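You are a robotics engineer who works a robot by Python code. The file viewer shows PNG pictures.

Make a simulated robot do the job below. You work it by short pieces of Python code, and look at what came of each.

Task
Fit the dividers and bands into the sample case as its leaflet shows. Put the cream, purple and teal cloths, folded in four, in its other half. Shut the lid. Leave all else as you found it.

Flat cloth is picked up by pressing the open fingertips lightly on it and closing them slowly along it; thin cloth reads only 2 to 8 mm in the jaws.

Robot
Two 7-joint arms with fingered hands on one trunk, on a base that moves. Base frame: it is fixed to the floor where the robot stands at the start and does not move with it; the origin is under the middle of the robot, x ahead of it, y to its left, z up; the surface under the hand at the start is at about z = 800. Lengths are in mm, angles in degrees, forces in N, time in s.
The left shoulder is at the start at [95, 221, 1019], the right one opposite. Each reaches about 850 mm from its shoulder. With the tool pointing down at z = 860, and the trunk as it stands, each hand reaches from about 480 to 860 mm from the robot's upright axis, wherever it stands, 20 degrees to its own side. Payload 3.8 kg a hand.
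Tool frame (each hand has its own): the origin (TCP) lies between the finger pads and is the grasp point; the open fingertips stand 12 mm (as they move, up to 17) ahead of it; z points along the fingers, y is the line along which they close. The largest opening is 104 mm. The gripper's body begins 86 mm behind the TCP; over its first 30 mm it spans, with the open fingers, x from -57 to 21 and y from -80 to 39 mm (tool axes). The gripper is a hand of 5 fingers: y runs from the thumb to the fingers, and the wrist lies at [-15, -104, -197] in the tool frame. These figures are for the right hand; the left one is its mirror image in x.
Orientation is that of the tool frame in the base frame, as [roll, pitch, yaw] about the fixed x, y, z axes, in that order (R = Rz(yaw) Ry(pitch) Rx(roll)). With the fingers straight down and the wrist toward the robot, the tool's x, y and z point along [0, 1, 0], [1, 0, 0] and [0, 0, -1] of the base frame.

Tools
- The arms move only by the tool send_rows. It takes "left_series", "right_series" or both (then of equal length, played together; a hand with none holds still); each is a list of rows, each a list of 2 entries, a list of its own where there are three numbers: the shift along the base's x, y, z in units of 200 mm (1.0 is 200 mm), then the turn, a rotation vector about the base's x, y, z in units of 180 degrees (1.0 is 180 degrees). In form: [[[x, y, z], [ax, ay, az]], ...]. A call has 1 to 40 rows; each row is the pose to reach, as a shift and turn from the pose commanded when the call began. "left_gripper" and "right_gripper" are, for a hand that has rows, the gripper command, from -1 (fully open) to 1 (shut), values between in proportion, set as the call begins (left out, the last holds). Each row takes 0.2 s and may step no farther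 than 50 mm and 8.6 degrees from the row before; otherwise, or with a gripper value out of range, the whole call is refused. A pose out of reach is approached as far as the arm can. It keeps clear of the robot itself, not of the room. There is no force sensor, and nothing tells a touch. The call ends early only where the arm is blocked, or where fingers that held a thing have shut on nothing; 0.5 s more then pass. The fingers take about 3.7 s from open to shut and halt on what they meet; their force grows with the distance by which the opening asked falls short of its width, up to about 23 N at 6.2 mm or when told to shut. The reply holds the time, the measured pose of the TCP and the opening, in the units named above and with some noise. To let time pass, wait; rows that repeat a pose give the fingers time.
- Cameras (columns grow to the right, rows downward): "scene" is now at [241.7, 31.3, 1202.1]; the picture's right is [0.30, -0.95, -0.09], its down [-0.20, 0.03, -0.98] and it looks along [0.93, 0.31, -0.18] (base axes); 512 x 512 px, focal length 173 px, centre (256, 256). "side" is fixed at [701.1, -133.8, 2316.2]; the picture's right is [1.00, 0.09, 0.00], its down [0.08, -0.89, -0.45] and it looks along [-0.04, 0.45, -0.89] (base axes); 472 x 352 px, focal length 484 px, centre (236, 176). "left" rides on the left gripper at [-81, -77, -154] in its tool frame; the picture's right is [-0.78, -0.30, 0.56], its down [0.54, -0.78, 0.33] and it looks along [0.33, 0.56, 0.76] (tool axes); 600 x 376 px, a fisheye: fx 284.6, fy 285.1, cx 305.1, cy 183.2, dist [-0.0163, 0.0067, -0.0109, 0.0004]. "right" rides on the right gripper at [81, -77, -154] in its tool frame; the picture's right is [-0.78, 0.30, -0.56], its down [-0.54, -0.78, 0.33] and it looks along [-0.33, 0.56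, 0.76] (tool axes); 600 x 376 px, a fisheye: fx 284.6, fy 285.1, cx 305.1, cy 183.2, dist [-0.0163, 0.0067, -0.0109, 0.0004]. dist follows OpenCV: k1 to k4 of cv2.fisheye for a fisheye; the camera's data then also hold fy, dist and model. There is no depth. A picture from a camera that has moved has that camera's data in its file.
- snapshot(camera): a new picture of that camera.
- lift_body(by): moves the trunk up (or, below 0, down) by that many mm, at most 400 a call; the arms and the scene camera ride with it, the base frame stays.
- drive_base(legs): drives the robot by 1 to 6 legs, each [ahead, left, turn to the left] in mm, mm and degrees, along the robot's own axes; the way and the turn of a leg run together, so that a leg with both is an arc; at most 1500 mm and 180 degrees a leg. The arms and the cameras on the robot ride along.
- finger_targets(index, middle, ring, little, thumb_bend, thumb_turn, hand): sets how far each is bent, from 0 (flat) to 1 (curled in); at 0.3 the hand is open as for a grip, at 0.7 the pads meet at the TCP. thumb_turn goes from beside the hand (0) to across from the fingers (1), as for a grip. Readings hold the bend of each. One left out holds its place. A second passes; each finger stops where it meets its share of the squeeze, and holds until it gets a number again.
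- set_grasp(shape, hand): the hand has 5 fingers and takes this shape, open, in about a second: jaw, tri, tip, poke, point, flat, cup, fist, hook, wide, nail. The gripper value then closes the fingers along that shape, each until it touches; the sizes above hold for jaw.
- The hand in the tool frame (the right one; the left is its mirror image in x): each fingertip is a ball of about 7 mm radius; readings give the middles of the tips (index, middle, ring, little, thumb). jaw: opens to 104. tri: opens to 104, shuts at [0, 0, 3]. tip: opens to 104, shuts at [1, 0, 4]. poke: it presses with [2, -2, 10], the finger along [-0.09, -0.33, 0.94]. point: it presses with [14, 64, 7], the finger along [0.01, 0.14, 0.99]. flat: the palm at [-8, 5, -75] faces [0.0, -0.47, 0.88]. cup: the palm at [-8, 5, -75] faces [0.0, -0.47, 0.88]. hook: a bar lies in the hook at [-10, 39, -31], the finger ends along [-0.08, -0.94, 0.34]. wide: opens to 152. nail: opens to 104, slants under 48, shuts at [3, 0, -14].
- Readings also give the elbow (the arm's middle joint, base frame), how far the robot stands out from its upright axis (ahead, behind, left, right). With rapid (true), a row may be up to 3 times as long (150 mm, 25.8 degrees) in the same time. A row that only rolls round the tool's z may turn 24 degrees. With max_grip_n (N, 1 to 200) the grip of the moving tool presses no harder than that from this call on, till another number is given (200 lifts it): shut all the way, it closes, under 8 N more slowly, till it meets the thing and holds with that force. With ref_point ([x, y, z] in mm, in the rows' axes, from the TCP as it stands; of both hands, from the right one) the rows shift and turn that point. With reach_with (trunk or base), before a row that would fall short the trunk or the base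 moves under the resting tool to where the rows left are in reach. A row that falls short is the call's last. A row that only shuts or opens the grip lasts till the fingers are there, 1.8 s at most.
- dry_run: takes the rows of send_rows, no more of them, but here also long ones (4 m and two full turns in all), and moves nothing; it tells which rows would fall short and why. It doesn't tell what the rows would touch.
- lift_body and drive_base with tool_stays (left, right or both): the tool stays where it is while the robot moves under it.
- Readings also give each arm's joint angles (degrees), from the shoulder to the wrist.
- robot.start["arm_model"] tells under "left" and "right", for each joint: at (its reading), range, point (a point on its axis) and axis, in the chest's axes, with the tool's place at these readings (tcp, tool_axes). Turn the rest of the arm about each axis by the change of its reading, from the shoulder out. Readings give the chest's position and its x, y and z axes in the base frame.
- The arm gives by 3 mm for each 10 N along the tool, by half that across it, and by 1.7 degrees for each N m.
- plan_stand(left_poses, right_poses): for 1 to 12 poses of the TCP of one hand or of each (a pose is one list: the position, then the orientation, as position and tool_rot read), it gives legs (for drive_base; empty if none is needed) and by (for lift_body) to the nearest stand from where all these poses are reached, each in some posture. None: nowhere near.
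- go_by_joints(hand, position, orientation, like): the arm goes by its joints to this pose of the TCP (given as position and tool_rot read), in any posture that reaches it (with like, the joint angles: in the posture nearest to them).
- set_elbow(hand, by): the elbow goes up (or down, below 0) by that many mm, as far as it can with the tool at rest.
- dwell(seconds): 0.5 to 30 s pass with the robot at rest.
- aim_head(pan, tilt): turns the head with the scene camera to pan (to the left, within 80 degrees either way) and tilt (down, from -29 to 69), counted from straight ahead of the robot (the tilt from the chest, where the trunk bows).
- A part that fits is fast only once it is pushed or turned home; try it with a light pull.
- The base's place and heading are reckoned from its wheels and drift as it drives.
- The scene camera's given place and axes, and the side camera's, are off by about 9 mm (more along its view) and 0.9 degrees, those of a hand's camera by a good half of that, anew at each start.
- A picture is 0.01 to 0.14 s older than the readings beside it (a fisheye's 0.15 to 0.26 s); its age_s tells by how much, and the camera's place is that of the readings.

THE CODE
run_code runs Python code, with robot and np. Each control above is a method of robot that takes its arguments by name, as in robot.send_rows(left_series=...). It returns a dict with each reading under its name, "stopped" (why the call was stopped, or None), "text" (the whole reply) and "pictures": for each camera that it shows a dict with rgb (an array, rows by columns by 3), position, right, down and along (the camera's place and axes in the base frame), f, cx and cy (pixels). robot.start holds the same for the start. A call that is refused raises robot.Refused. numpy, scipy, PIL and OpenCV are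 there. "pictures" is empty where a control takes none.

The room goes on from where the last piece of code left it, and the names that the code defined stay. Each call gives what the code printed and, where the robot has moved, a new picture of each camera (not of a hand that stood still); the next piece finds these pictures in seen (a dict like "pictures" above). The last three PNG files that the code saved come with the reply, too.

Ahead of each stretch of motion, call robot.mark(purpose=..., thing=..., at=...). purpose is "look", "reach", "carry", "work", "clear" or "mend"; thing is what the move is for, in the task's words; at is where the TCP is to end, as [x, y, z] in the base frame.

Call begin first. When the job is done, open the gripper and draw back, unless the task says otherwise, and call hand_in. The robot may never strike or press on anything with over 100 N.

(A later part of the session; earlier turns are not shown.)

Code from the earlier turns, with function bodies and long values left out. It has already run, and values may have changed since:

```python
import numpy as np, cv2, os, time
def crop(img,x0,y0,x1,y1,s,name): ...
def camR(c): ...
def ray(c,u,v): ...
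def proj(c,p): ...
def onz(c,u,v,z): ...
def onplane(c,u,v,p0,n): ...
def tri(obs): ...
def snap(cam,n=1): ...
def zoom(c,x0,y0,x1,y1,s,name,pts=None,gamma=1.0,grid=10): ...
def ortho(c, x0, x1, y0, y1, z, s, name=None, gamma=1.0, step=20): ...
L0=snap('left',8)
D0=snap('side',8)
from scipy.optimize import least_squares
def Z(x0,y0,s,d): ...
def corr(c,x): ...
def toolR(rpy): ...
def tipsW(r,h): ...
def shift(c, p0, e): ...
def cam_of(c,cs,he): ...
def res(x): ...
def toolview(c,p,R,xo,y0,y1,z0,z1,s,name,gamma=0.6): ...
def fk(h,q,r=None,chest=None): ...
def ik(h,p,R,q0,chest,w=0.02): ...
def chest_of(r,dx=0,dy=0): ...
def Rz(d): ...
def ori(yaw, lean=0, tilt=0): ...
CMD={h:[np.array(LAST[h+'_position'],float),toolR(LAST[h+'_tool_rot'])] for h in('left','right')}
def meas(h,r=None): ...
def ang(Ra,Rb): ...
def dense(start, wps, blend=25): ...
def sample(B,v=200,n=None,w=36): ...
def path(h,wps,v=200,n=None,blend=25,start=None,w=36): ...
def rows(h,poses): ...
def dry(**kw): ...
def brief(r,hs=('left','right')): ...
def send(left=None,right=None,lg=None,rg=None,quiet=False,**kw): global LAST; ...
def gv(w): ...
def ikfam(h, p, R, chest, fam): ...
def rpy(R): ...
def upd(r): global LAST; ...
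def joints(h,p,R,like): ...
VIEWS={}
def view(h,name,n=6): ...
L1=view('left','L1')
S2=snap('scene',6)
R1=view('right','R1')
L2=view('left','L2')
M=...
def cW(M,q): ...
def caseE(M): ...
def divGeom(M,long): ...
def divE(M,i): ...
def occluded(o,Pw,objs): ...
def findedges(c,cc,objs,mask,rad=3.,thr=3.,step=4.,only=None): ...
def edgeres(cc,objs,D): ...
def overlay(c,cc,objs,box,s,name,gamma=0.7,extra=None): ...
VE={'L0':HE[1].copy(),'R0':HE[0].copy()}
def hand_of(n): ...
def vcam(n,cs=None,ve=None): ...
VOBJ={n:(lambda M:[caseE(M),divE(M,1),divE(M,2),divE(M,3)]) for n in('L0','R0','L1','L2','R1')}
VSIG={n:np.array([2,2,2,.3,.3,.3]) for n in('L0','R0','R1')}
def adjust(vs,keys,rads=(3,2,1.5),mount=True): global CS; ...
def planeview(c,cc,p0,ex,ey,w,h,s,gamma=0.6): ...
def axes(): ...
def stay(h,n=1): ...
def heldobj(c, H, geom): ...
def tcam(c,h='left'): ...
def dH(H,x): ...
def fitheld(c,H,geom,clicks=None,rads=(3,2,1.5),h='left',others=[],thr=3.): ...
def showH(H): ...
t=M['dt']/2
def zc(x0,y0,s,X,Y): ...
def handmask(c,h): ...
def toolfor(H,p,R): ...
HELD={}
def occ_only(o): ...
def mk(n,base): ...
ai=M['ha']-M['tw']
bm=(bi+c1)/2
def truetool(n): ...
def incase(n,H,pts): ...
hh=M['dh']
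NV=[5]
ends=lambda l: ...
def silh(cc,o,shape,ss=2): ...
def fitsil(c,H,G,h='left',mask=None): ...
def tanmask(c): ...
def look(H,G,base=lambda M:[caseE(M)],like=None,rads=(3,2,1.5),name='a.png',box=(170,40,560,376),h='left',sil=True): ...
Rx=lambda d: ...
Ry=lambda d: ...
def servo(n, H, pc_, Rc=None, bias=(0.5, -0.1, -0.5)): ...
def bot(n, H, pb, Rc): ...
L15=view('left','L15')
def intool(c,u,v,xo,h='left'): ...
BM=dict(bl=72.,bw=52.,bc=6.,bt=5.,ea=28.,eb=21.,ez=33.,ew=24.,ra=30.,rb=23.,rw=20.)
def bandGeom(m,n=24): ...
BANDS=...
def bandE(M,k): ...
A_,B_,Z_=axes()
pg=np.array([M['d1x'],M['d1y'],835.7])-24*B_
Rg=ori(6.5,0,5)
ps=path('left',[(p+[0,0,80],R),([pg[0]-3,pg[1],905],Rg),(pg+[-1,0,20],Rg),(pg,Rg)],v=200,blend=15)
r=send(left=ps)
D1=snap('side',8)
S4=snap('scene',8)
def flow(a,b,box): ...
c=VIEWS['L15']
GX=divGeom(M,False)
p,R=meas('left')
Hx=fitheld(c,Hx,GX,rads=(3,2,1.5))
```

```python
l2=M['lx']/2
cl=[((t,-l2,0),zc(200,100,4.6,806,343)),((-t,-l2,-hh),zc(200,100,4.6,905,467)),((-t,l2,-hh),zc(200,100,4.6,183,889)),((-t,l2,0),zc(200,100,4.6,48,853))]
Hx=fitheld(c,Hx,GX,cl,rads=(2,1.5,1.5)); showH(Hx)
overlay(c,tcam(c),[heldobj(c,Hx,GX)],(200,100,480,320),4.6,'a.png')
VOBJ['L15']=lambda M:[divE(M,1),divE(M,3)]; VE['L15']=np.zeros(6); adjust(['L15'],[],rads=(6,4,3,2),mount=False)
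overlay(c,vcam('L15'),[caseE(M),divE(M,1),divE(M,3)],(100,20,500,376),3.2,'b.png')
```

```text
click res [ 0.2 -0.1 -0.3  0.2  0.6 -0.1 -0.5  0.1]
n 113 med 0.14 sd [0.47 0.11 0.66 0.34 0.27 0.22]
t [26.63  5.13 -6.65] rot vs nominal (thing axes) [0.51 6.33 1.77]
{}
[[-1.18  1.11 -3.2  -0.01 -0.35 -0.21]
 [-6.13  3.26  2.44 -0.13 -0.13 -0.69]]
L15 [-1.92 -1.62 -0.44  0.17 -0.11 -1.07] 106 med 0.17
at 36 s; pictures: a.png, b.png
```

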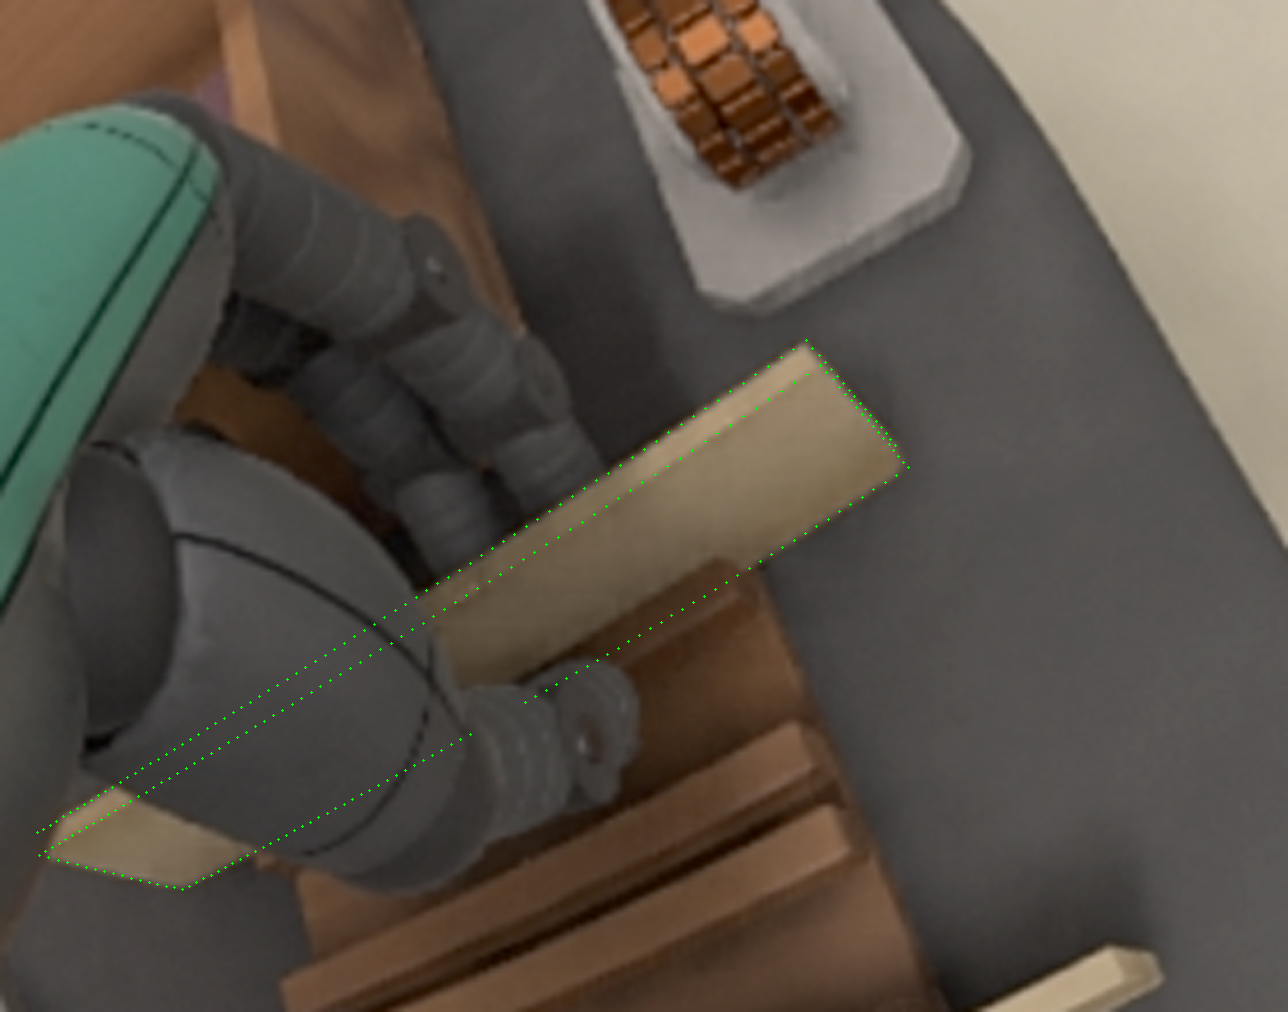

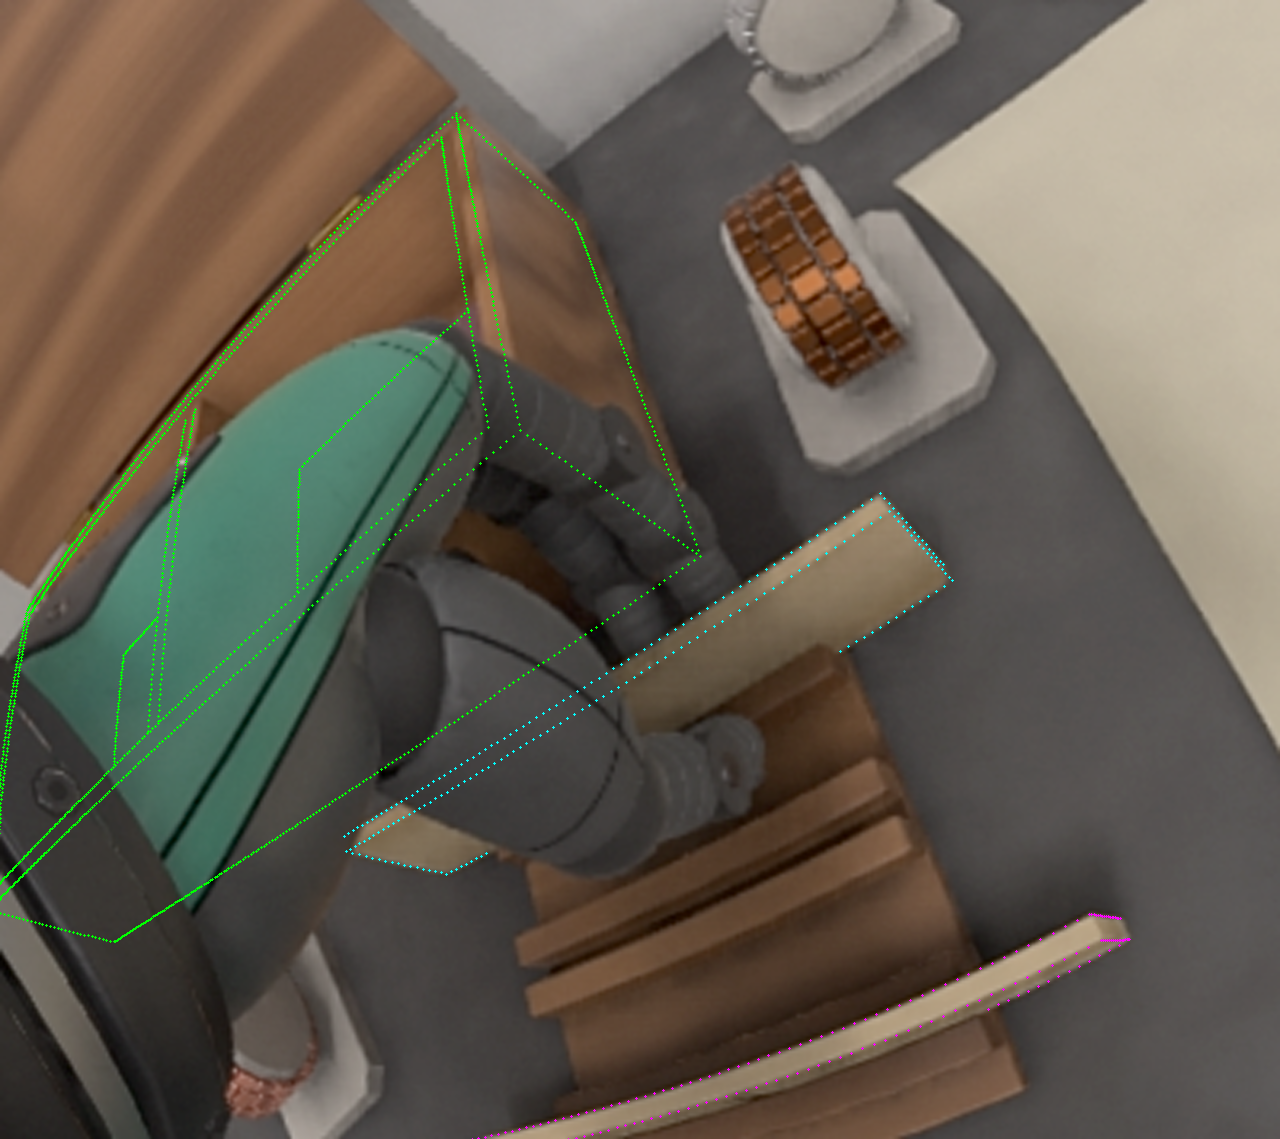

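```python
Rg=ori(6.5,0,7)
send(left=[(pg,Rg)]*2,lg=gv(1.0)); 
r=send(left=stay('left',1)); print(r['left_fingertips'],r['left_bend'])
robot.mark(purpose='carry',thing='cross divider',at=[631,264,838])
r=send(left=path('left',[(pg+[-2,0,20],Rg),(pg+[-6,0,62],Rg)],v=110)); print(r['left_fingertips'],r['left_bend'])
c=view('left','Lx1'); Hx=(Hx[0],np.array([24.,1.5,-8])); Hx=fitsil(c,Hx,GX); Hx=fitheld(c,Hx,GX,rads=(2,1.5,1.5)); showH(Hx)
overlay(c,tcam(c),[heldobj(c,Hx,GX)],(180,100,460,320),4.6,'a.png')
```

```text
t 36.6 stopped None
left [548.5  20.5 835.8] err [ 0.7 -0.5  0.1] [ 0.  -0.1 -0. ] grip 0.0 tri q [120.9, 29.4, -102.9, 115.7, 53.4, -83.0, 98.0] elbow [358.1, 339.0, 1075.1]
t 37.4 stopped None
left [548.2  20.3 835. ] err [ 0.4 -0.7 -0.7] [ 0.1 -0.1 -0. ] grip 0.4 tri q [120.8, 29.4, -103.0, 115.8, 53.4, -83.0, 98.0] elbow [358.1, 339.0, 1075.1]
[[-5.5, 7.5, 4.2], [13.9, 4.9, 1.9], [24.6, -6.4, -61.8], [36.7, -7.9, -66.8], [0.1, -6.7, 2.2]] [0.7, 0.71, 0.99, 1.0, 0.7, 1.0]
t 39.0 stopped None
left [542.1  20.8 898.2] err [ 0.3 -0.2  0.5] [ 0.1 -0.1 -0. ] grip 0.0 tri q [126.4, 30.4, -97.6, 115.9, 61.4, -86.6, 93.6] elbow [349.1, 342.9, 1102.0]
[[-13.5, 3.1, 3.0], [8.3, 6.8, 3.6], [25.2, -4.2, -65.5], [37.1, -6.1, -70.1], [0.5, -8.1, 2.8]] [0.71, 0.7, 1.0, 1.0, 0.7, 1.0]
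n 151 med 0.11 sd [0.41 0.09 0.53 0.28 0.22 0.2 ]
t [ 26.48  -0.06 -10.18] rot vs nominal (thing axes) [0.36 7.83 4.73]
at 39 s; pictures: scene, left, side, a.png
```

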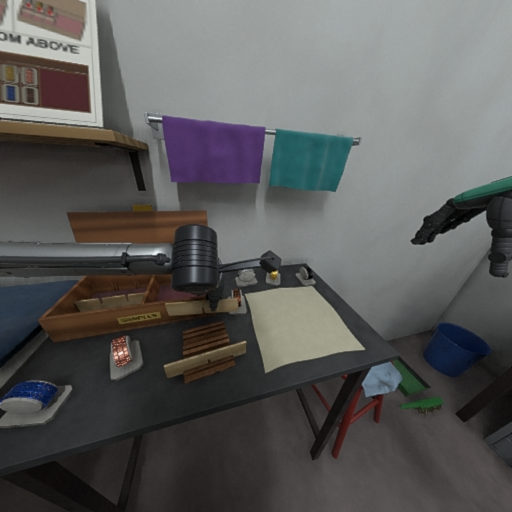

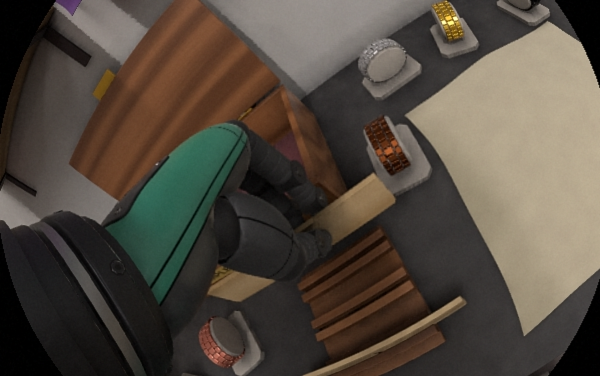

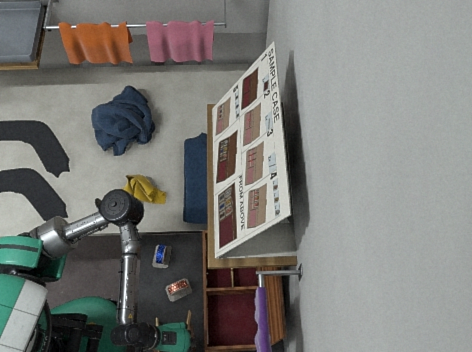

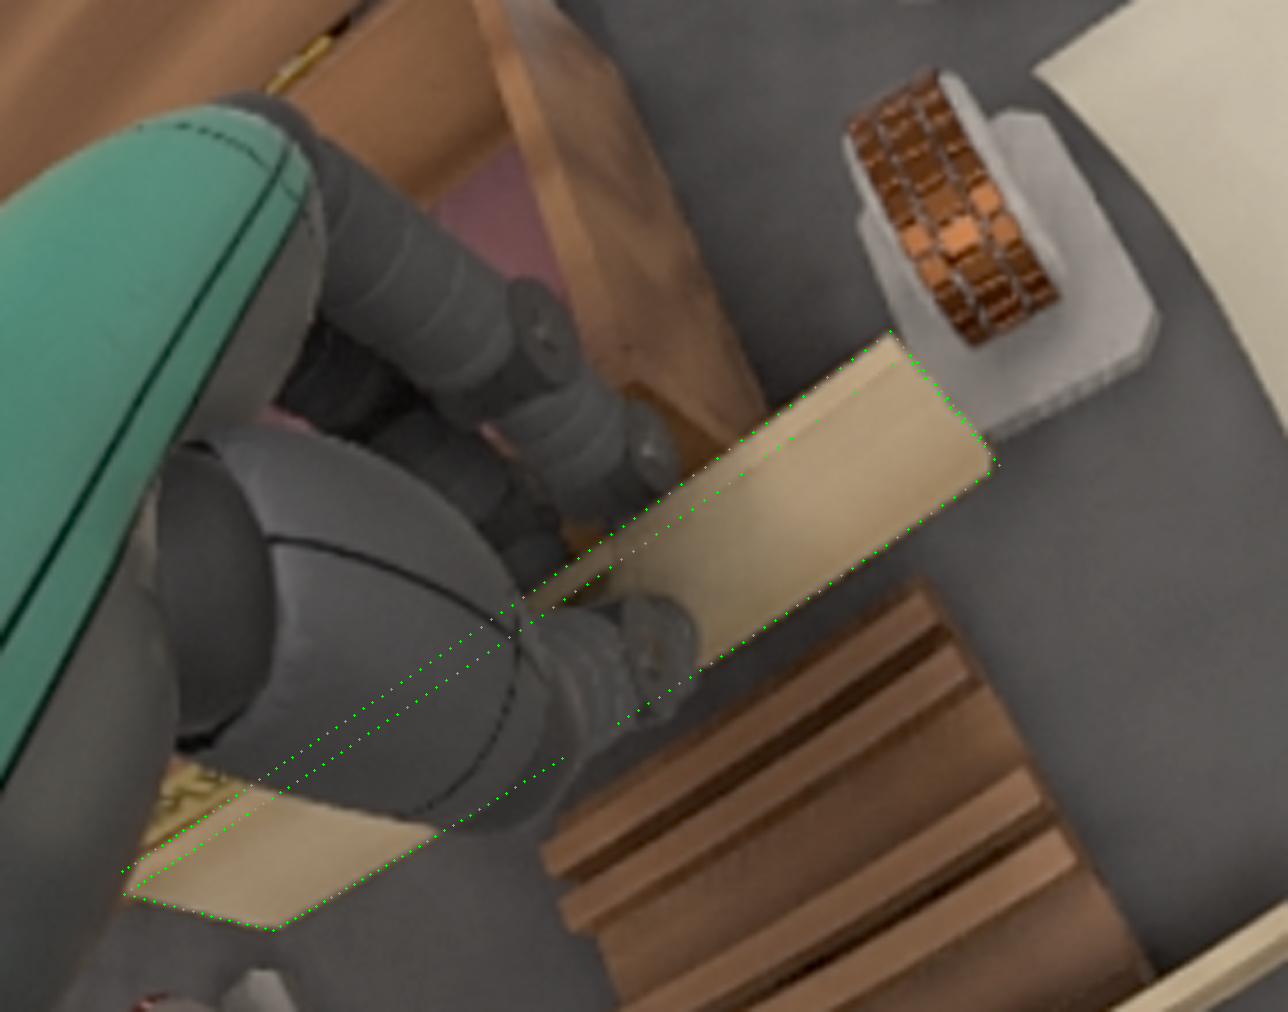

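```python
Hx=dH(Hx,np.array([0,0,0,0,-1,-2.5]))
RX=Rz(M['cth']-90); bR=bm-30; bL=bm+30
pt=cW(M,(0,bR,0))
w=[toolfor(Hx,[545,70,928],Rz(M['cth']-10)),toolfor(Hx,[pt[0]-30,pt[1]-25,928],Rz(M['cth']-80)),toolfor(Hx,[pt[0],pt[1],926],RX),toolfor(Hx,[pt[0],pt[1],915],RX)]
ps=path('left',w,v=200,blend=15); print(len(ps),dry(left=ps))
r=send(left=ps,max_grip_n=7); print(r['left_fingertips'],r['left_bend'])
NV[0]=19; n='L20'; NV[0]=20; c=view('left',n); Hx=fitsil(c,Hx,GX); Hx=fitheld(c,Hx,GX,rads=(2,1.5,1.5)); showH(Hx)
def longE(M):
    E,B=divGeom(M,True); return E,B,Rz(M['cth']),cW(M,(0,bm,M['zf']+M['dh']))
overlay(c,tcam(c),[caseE(M),longE(M),heldobj(c,Hx,GX)],(100,0,600,376),2.6,'a.png')
```

```text
15 every row is in reach
left fingertips at the last pose, as now bent (base frame): [[615.0, 260.0, 902.0], [637.0, 257.0, 902.0], [652.0, 278.0, 969.0], [664.0, 281.0, 974.0], [627.0, 272.0, 901.0]]
t 42.5 stopped None
left [627.7 264.  904.1] err [ 0.3 -0.1 -0.8] [-0.1  0.2  0.1] grip 0.0 tri q [110.1, 48.6, -81.8, 59.0, 128.4, -87.2, -72.5] elbow [309.1, 420.9, 1033.8]
[[-7.1, 7.2, 3.9], [7.9, 5.9, 4.4], [25.2, -4.2, -65.5], [37.1, -6.1, -70.1], [0.5, -8.1, 2.8]] [0.69, 0.7, 1.0, 1.0, 0.7, 1.0]
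n 89 med 0.27 sd [0.49 0.35 1.01 0.46 0.34 0.22]
t [27.86 12.15 11.71] rot vs nominal (thing axes) [-5.65 -0.09 -5.46]
at 43 s; pictures: scene, left, side, a.png
```

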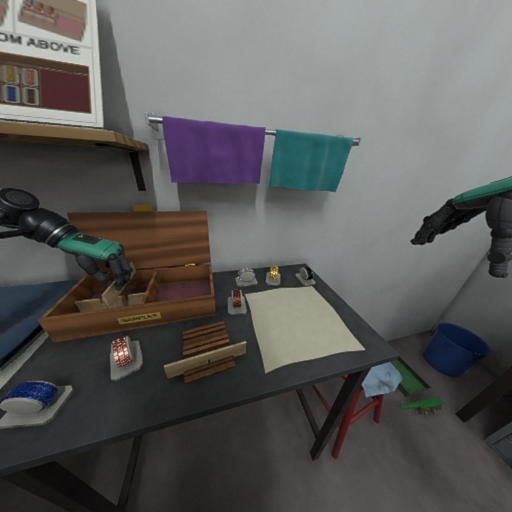

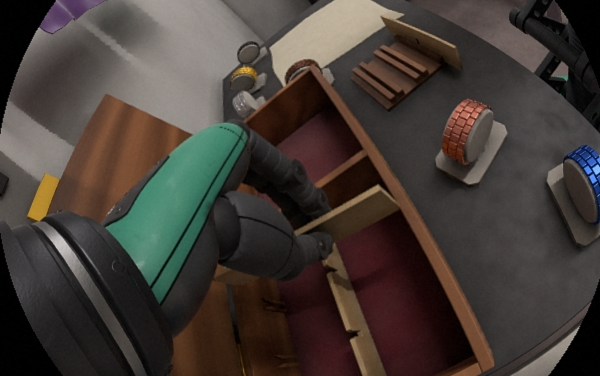

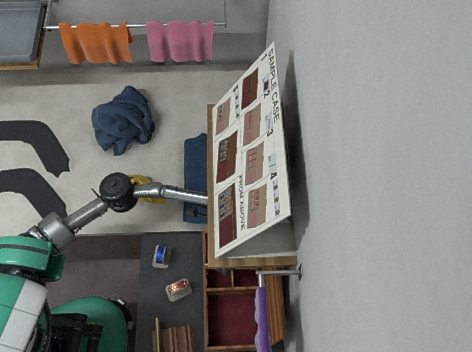

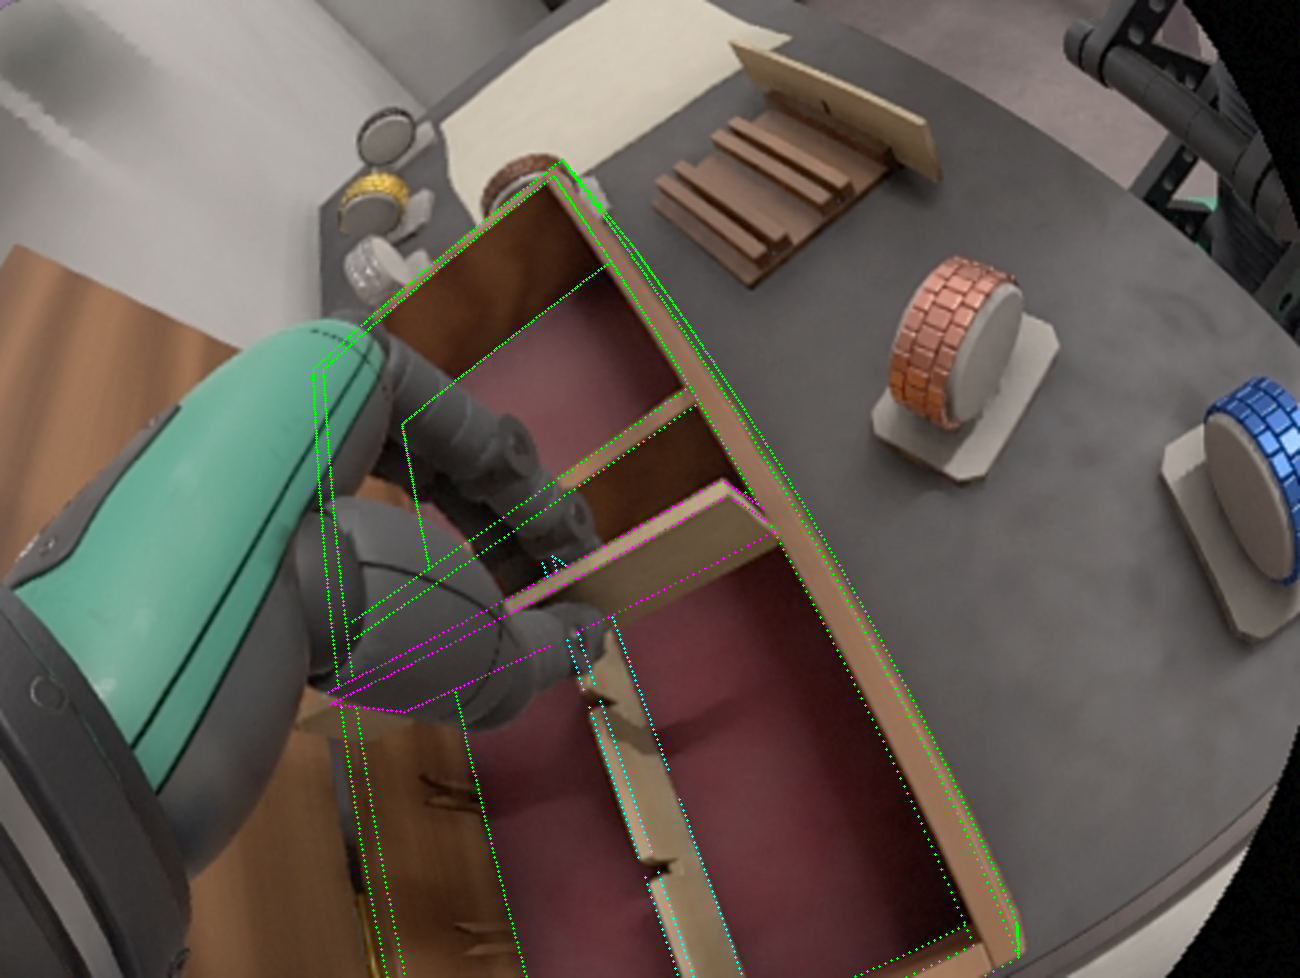

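```python
zoom(c,200,160,420,320,6,'a.png',gamma=0.5)
print([c['rgb'][v,u].tolist() for u,v in((370,215),(350,228),(232,277),(222,274),(240,290),(380,190),(225,290),(400,180),(370,180))])
print(c['rgb'].shape)
```

```text
[[65, 47, 30], [62, 45, 28], [61, 43, 28], [62, 44, 26], [47, 26, 14], [109, 88, 61], [68, 43, 27], [54, 49, 44], [24, 9, 4]]
(376, 600, 3)
at 43 s; pictures: a.png
```

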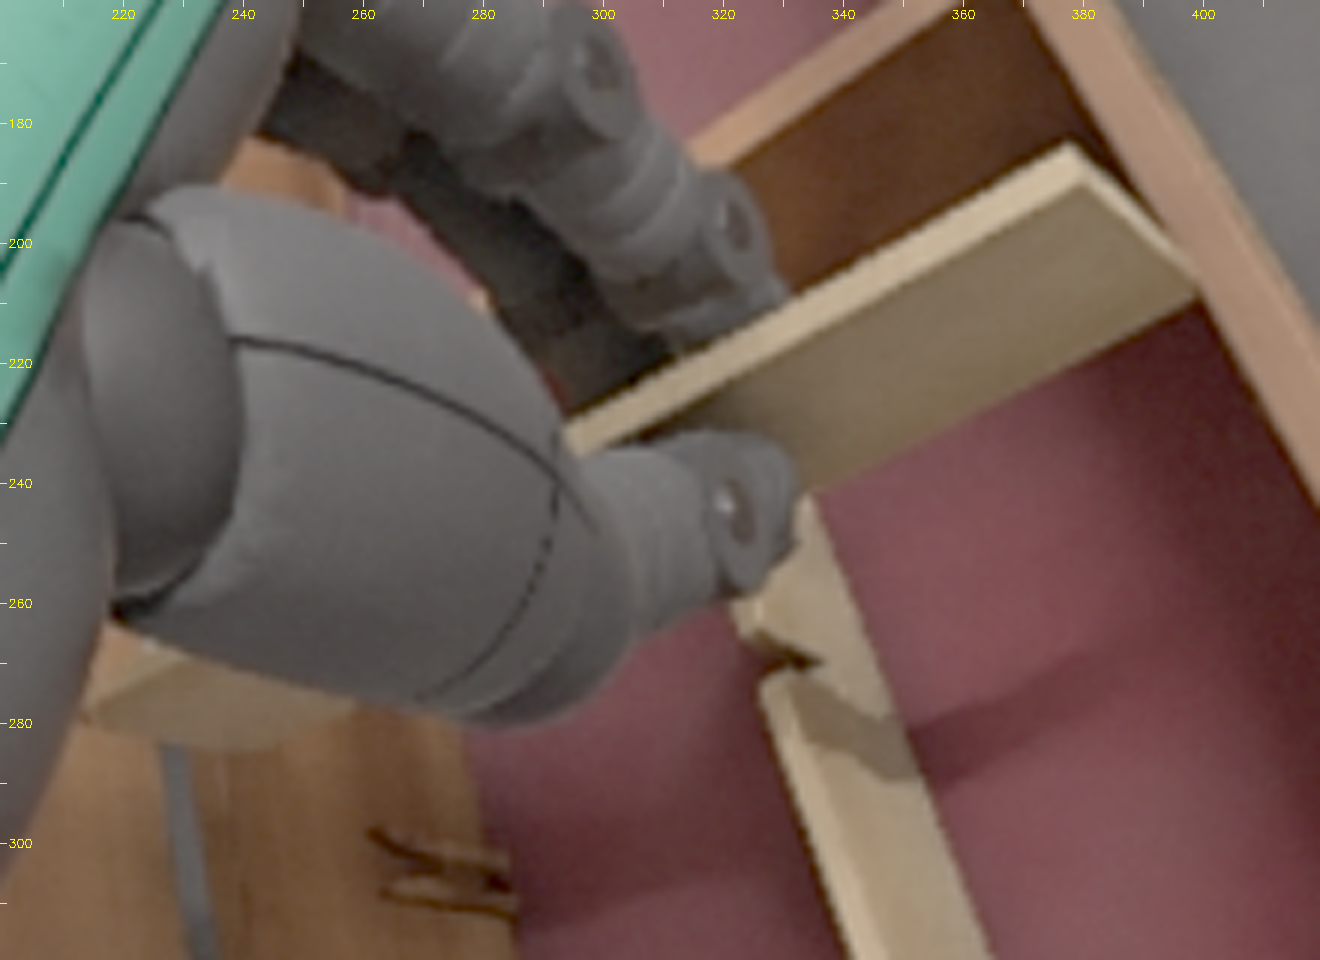

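```python
Hp=(ori(0).T@Ry(7),np.array([26.5,1.5,-10]))
cl=[((t,-l2,0),zc(200,160,6,1070,142)),((-t,-l2,0),zc(200,160,6,1082,186)),((-t,-l2,-hh),zc(200,160,6,1203,293)),((-t,l2,-hh),zc(200,160,6,262,753)),((-t,l2,0),zc(200,160,6,85,718))]
Hx=fitheld(c,Hp,GX,cl,rads=(2,1.5,1.5),thr=2); showH(Hx); HELD['L20']=(Hx,GX)
MOLD=dict(M)
VOBJ['L20']=mk('L20',lambda M:[caseE(M),longE(M)]); VSIG['L20']=np.array([3,3,3,.5,.5,.5]); VE['L20']=np.zeros(6)
adjust(['L20'],[],rads=(4,3,2,1.5),mount=False)
print(incase('L20',Hx,ends(l2)),'guide b',bR,'walls',ai)
objs=VOBJ['L20'](M); objs[-1]=GX+objs[-1][2:]
overlay(c,vcam('L20'),objs,(180,40,520,376),3.8,'a.png',gamma=0.55)
```

```text
click res [-0.3  0.7  0.3 -0.5 -0.1 -0.1  0.5  0.1 -0.5 -0.1]
n 121 med 0.11 sd [0.42 0.17 0.73 0.31 0.23 0.17]
t [25.64  2.03 -7.6 ] rot vs nominal (thing axes) [-2.09  3.82 -3.59]
{}
[[-1.18  1.11 -3.2  -0.01 -0.35 -0.21]
 [-6.13  3.26  2.44 -0.13 -0.13 -0.69]]
L20 [ 0.25 -0.31 -1.04 -0.26  0.66 -1.11] 490 med 0.19
[[ 78.3  41.  906.6]
 [ 76.3  39.1 871.2]
 [-79.1  60.3 914.2]
 [-81.   58.4 878.8]] guide b 53.885394276744904 walls 79.75362156667734
at 43 s; pictures: a.png
```

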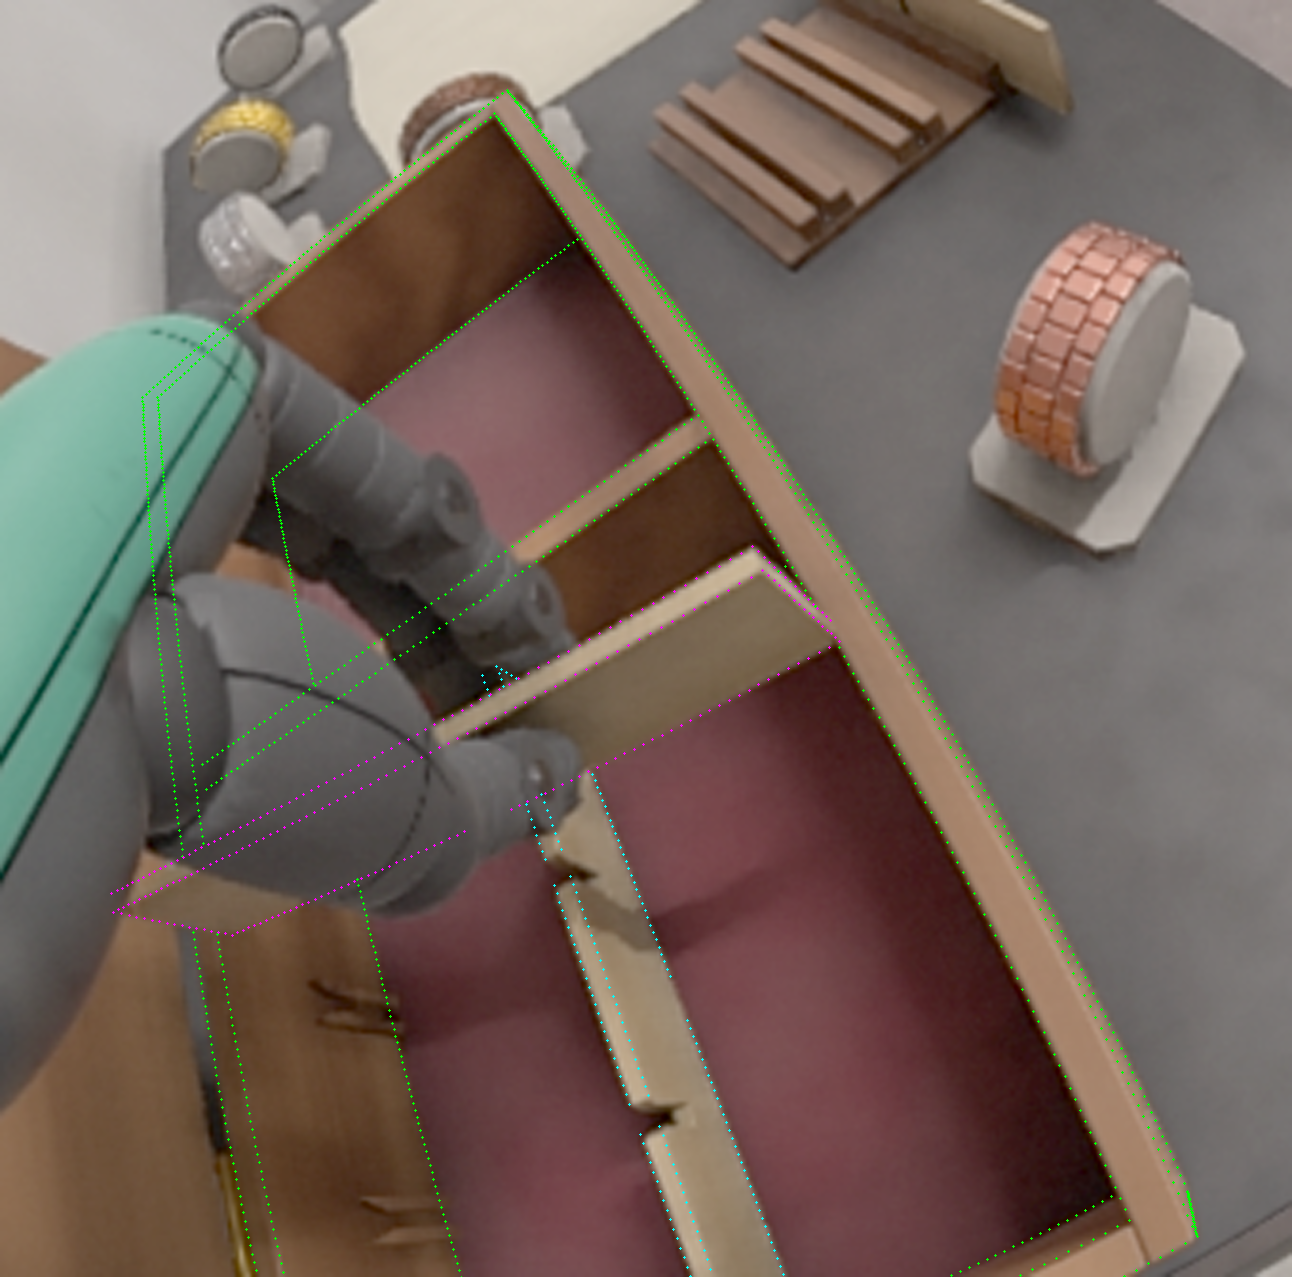

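```python
def fitmulti(c,H,G,h='left',thr=2.,yaws=(-4,-2,0,2,4,6,-6),others=[]):
    cc=tcam(c,h); mk_=handmask(c,h); best=None
    piv=H[0].T@(np.array([0,1.5,3.])-H[1])  # the grip point in the thing's frame
    for dy in yaws:
      for dx in(0,):
        Rr=Rz(dy); Hh=(H[0]@Rr,H[1]+H[0]@(piv-Rr@piv)); Hs=Hh
        for rad in(4,3,2,1.5):
            D=findedges(c,cc,[heldobj(c,Hh,G)]+others,mk_,rad=rad,step=2,only=[0],thr=thr)
            def f(x):
                Hn=dH(Hh,x); r=edgeres(cc,[heldobj(c,Hn,G)],D)
                return np.r_[np.sign(r)*np.sqrt(.18*np.log1p(r*r/.18))/.5,x/5,((Hn[0]@piv+Hn[1])-[0,1.5,3])/np.array([1,.6,1.])]
            Hh=dH(Hh,least_squares(f,np.zeros(6)).x)
        r=edgeres(cc,[heldobj(c,Hh,G)],D); sc=(np.exp(-r*r/.3)*np.minimum(D[:,7],15)).sum()
        if best is None or sc>best[0]: best=(sc,Hh,len(D),np.median(np.abs(r)))
    print('score',round(best[0]),best[2],round(best[3],2)); return best[1]
def look(H,G,base=lambda M:[caseE(M)],like=None,rads=(3,2,1.5),name='a.png',box=(170,40,560,376),h='left',yaws=(0,-3,3,6,-6),gamma=0.6):
    NV[0]+=1; n='%s%d'%(h[0].upper(),NV[0]); c=view(h,n)
    if like is not None: VE[n]=VE[like].copy()
    if H is not None:
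        H=fitmulti(c,H,G,h=h,yaws=yaws); showH(H); HELD[n]=(H,G)
    VOBJ[n]=mk(n,base); VSIG[n]=np.array([3,3,3,.7,.7,.7]); adjust([n],[],rads=rads,mount=False)
    objs=VOBJ[n](M)
    if H is not None: objs[-1]=(G[0],G[1])+objs[-1][2:]
    overlay(c,vcam(n),objs,box,1200/(box[2]-box[0]),name,gamma=gamma); return n,H
Q=Rz(-90)
a=bot('L20',Hx,(0.2,bR,874.5),Q@Rx(-1.5)); b=bot('L20',Hx,(0.2,bR,868),Q@Rx(-0.5)); d=bot('L20',Hx,(0,bR,851),Q)
r=send(left=path('left',[a],n=3)+path('left',[b,d],start=a,n=5,blend=2)); print(r['left_fingertips'],r['left_bend'])
baseL=lambda M:[caseE(M),longE(M)]
n,Hx=look(Hx,GX,base=baseL,like='L20',box=(180,60,480,376)); print(n,incase(n,Hx,ends(l2)),'guide b',bR,'walls',ai)
```

```text
t 44.5 stopped None
left [628.7 265.5 878.5] err [ 0.9  0.7 -1. ] [0.2 0.2 0.1] grip 0.0 tri q [110.5, 54.1, -85.8, 69.7, 124.8, -76.5, -66.2] elbow [289.9, 440.0, 1031.9]
[[-7.1, 7.2, 3.9], [7.9, 5.9, 4.4], [25.2, -4.2, -65.5], [37.1, -6.1, -70.1], [0.5, -8.1, 2.8]] [0.69, 0.7, 1.0, 1.0, 0.7, 1.0]
score 1469 141 0.16
t [25.83  0.63 -7.92] rot vs nominal (thing axes) [-1.98  4.18  0.53]
{}
[[-1.18  1.11 -3.2  -0.01 -0.35 -0.21]
 [-6.13  3.26  2.44 -0.13 -0.13 -0.69]]
L21 [-0.71 -0.01 -0.32 -0.17  0.35 -1.1 ] 526 med 0.17
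L21 [[ 78.8  62.3 887.4]
 [ 78.9  62.6 851.9]
 [-79.5  50.7 886.8]
 [-79.4  51.1 851.3]] guide b 53.885394276744904 walls 79.75362156667734
at 44 s; pictures: scene, left, side, a.png
```

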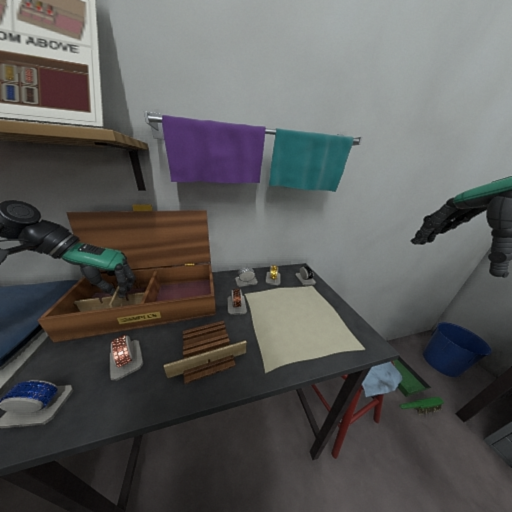

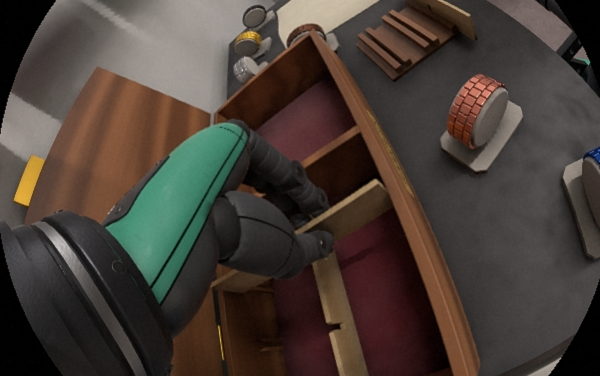

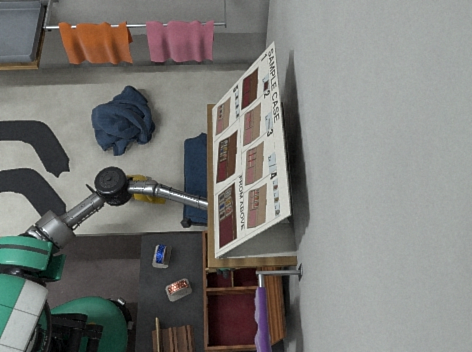

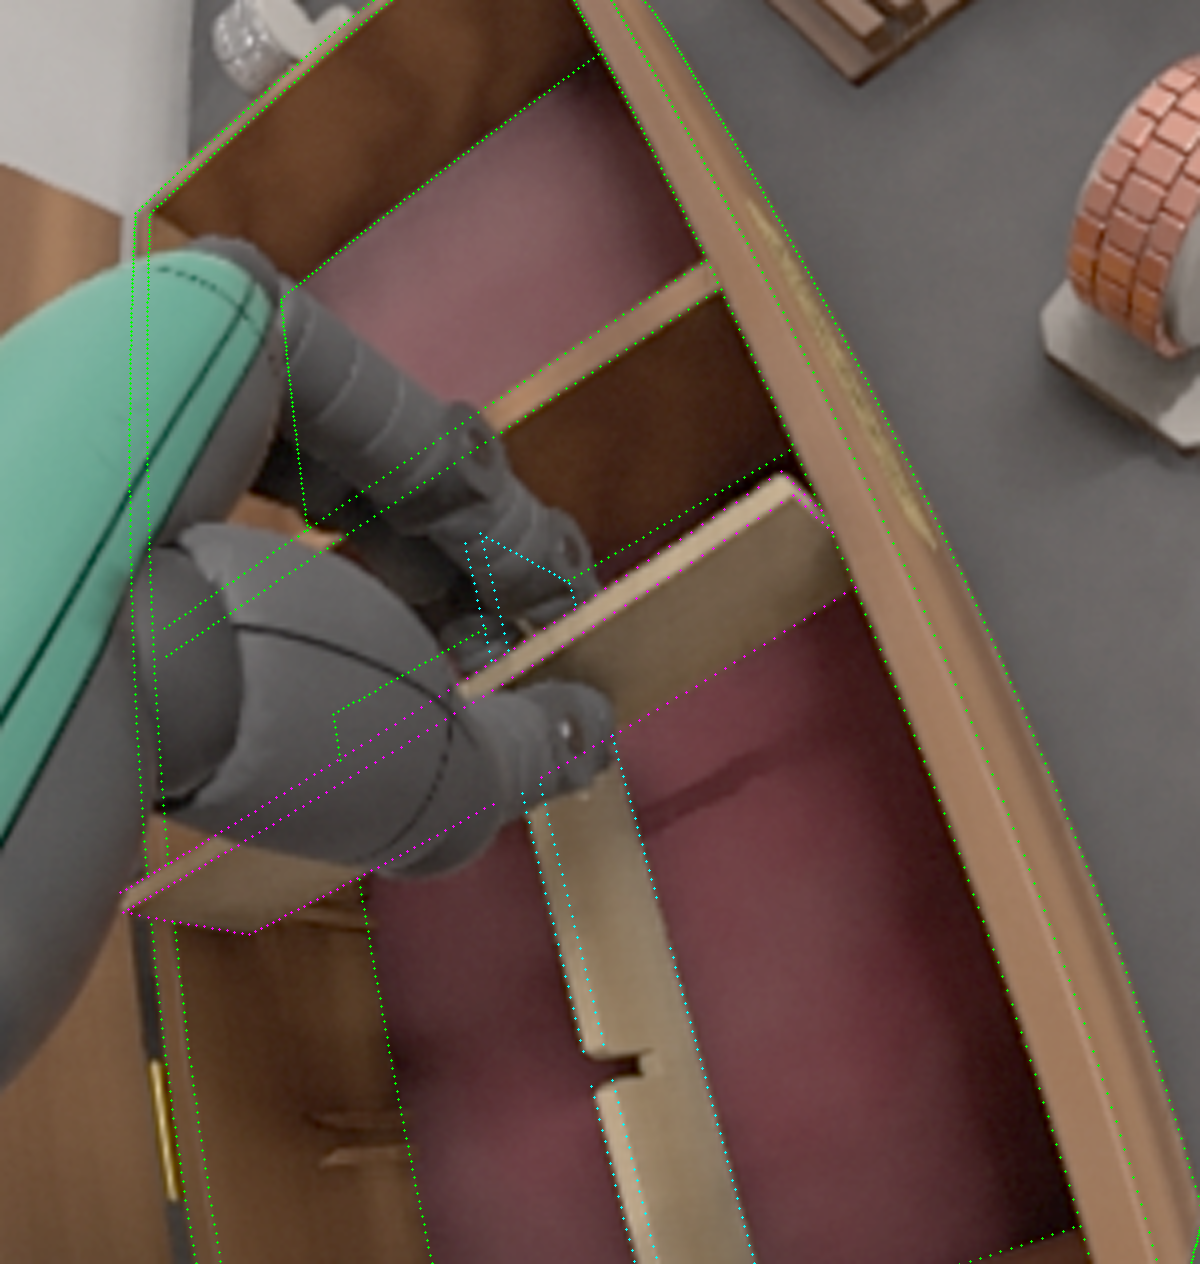

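```python
a=bot('L21',Hx,(0,bR,848),Q)
r=send(left=path('left',[a],n=3)); print(r['left_fingertips'],r['left_bend'])
n,Hx=look(Hx,GX,base=baseL,like='L21',box=(180,60,480,376)); print(n,incase(n,Hx,ends(l2)),'guide b',bR,'walls',ai)
```

```text
t 45.3 stopped None
left [629.4 264.8 875. ] err [ 0.8 -0.  -0.5] [-0.  -0.   0.2] grip 0.0 tri q [109.5, 52.1, -85.0, 66.2, 126.1, -79.6, -70.9] elbow [297.8, 433.0, 1029.2]
[[-7.1, 7.2, 3.9], [7.9, 5.9, 4.4], [25.2, -4.2, -65.5], [37.1, -6.1, -70.1], [0.5, -8.1, 2.8]] [0.69, 0.7, 1.0, 1.0, 0.7, 1.0]
score 1412 133 0.15
t [25.28  0.69 -8.14] rot vs nominal (thing axes) [0.46 4.2  1.12]
{}
[[-1.18  1.11 -3.2  -0.01 -0.35 -0.21]
 [-6.13  3.26  2.44 -0.13 -0.13 -0.69]]
L22 [-0.72  0.82 -0.99 -0.15  0.4  -0.58] 516 med 0.2
L22 [[ 79.1  56.9 886.4]
 [ 80.6  56.9 850.9]
 [-79.4  53.1 879.7]
 [-77.9  53.1 844.2]] guide b 53.885394276744904 walls 79.75362156667734
at 45 s; pictures: scene, left, side, a.png
```

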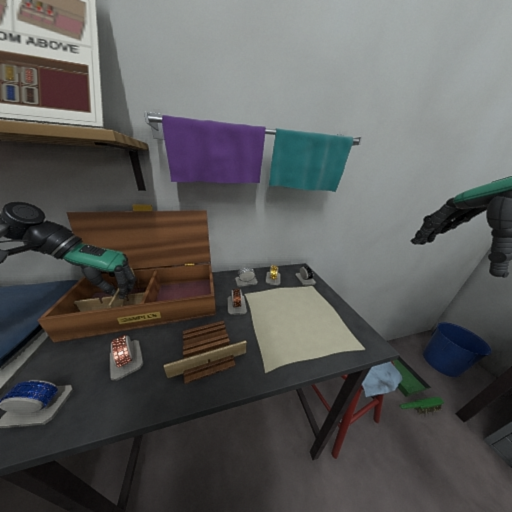

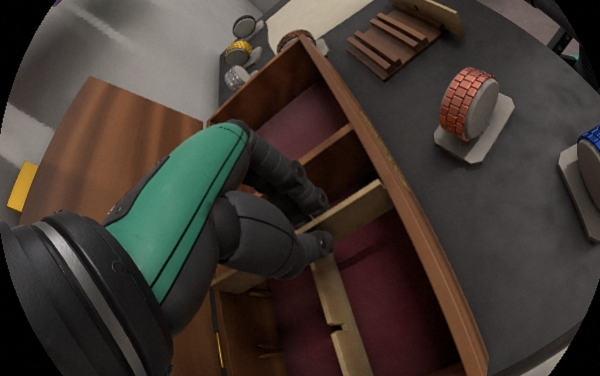

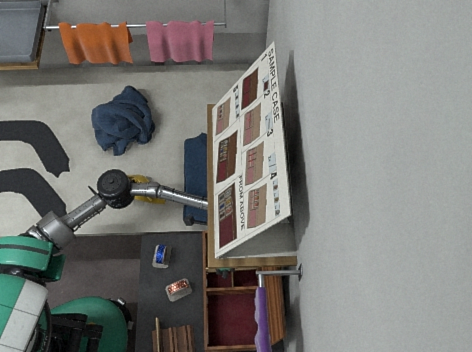

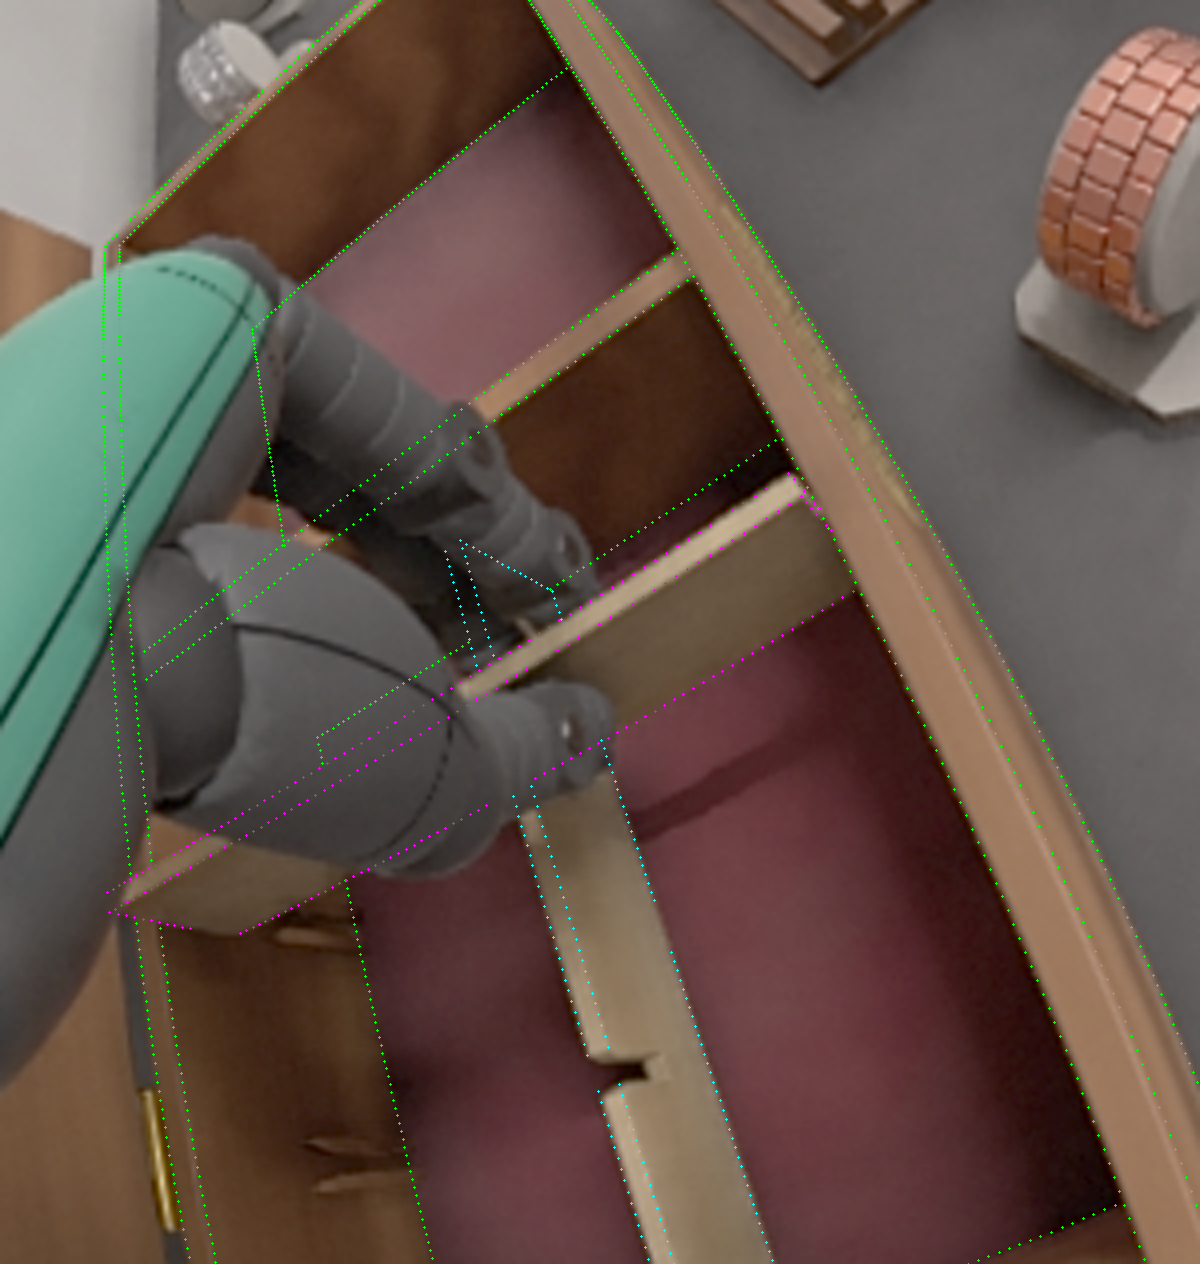

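```python
robot.mark(purpose='work',thing='cross divider',at=[629,264,836])
a=bot('L22',Hx,(-0.6,bR,845.5),Q@Rx(0.3)); b=bot('L22',Hx,(-0.6,bR,838),Q@Rx(-0.3))
r=send(left=[a,b]); print(r['left_fingertips'],r['left_bend'])
n,Hx=look(Hx,GX,base=baseL,like='L22',box=(180,60,480,376),yaws=(0,-2,2)); print(n,incase(n,Hx,ends(l2)),'guide b',bR,'walls',ai)
```

```text
t 46.1 stopped None
left [629.1 264.4 866.8] err [ 0.8  0.1 -0.4] [-0.1 -0.   0.2] grip 0.0 tri q [108.6, 49.6, -85.0, 62.0, 127.0, -82.5, -72.2] elbow [307.2, 425.0, 1026.0]
[[-7.1, 7.2, 3.9], [7.9, 5.9, 4.4], [25.2, -4.2, -65.5], [37.1, -6.1, -70.1], [0.5, -8.1, 2.8]] [0.69, 0.7, 1.0, 1.0, 0.7, 1.0]
score 1450 132 0.16
t [25.37  0.83 -8.11] rot vs nominal (thing axes) [1.27 4.34 1.55]
{}
[[-1.18  1.11 -3.2  -0.01 -0.35 -0.21]
 [-6.13  3.26  2.44 -0.13 -0.13 -0.69]]
L23 [-0.53 -0.11 -0.09 -0.17  0.49 -1.18] 488 med 0.18
L23 [[ 79.4  52.8 875.1]
 [ 79.7  52.8 839.5]
 [-79.3  52.8 873.9]
 [-79.   52.8 838.4]] guide b 53.885394276744904 walls 79.75362156667734
at 46 s; pictures: scene, left, side, a.png
```

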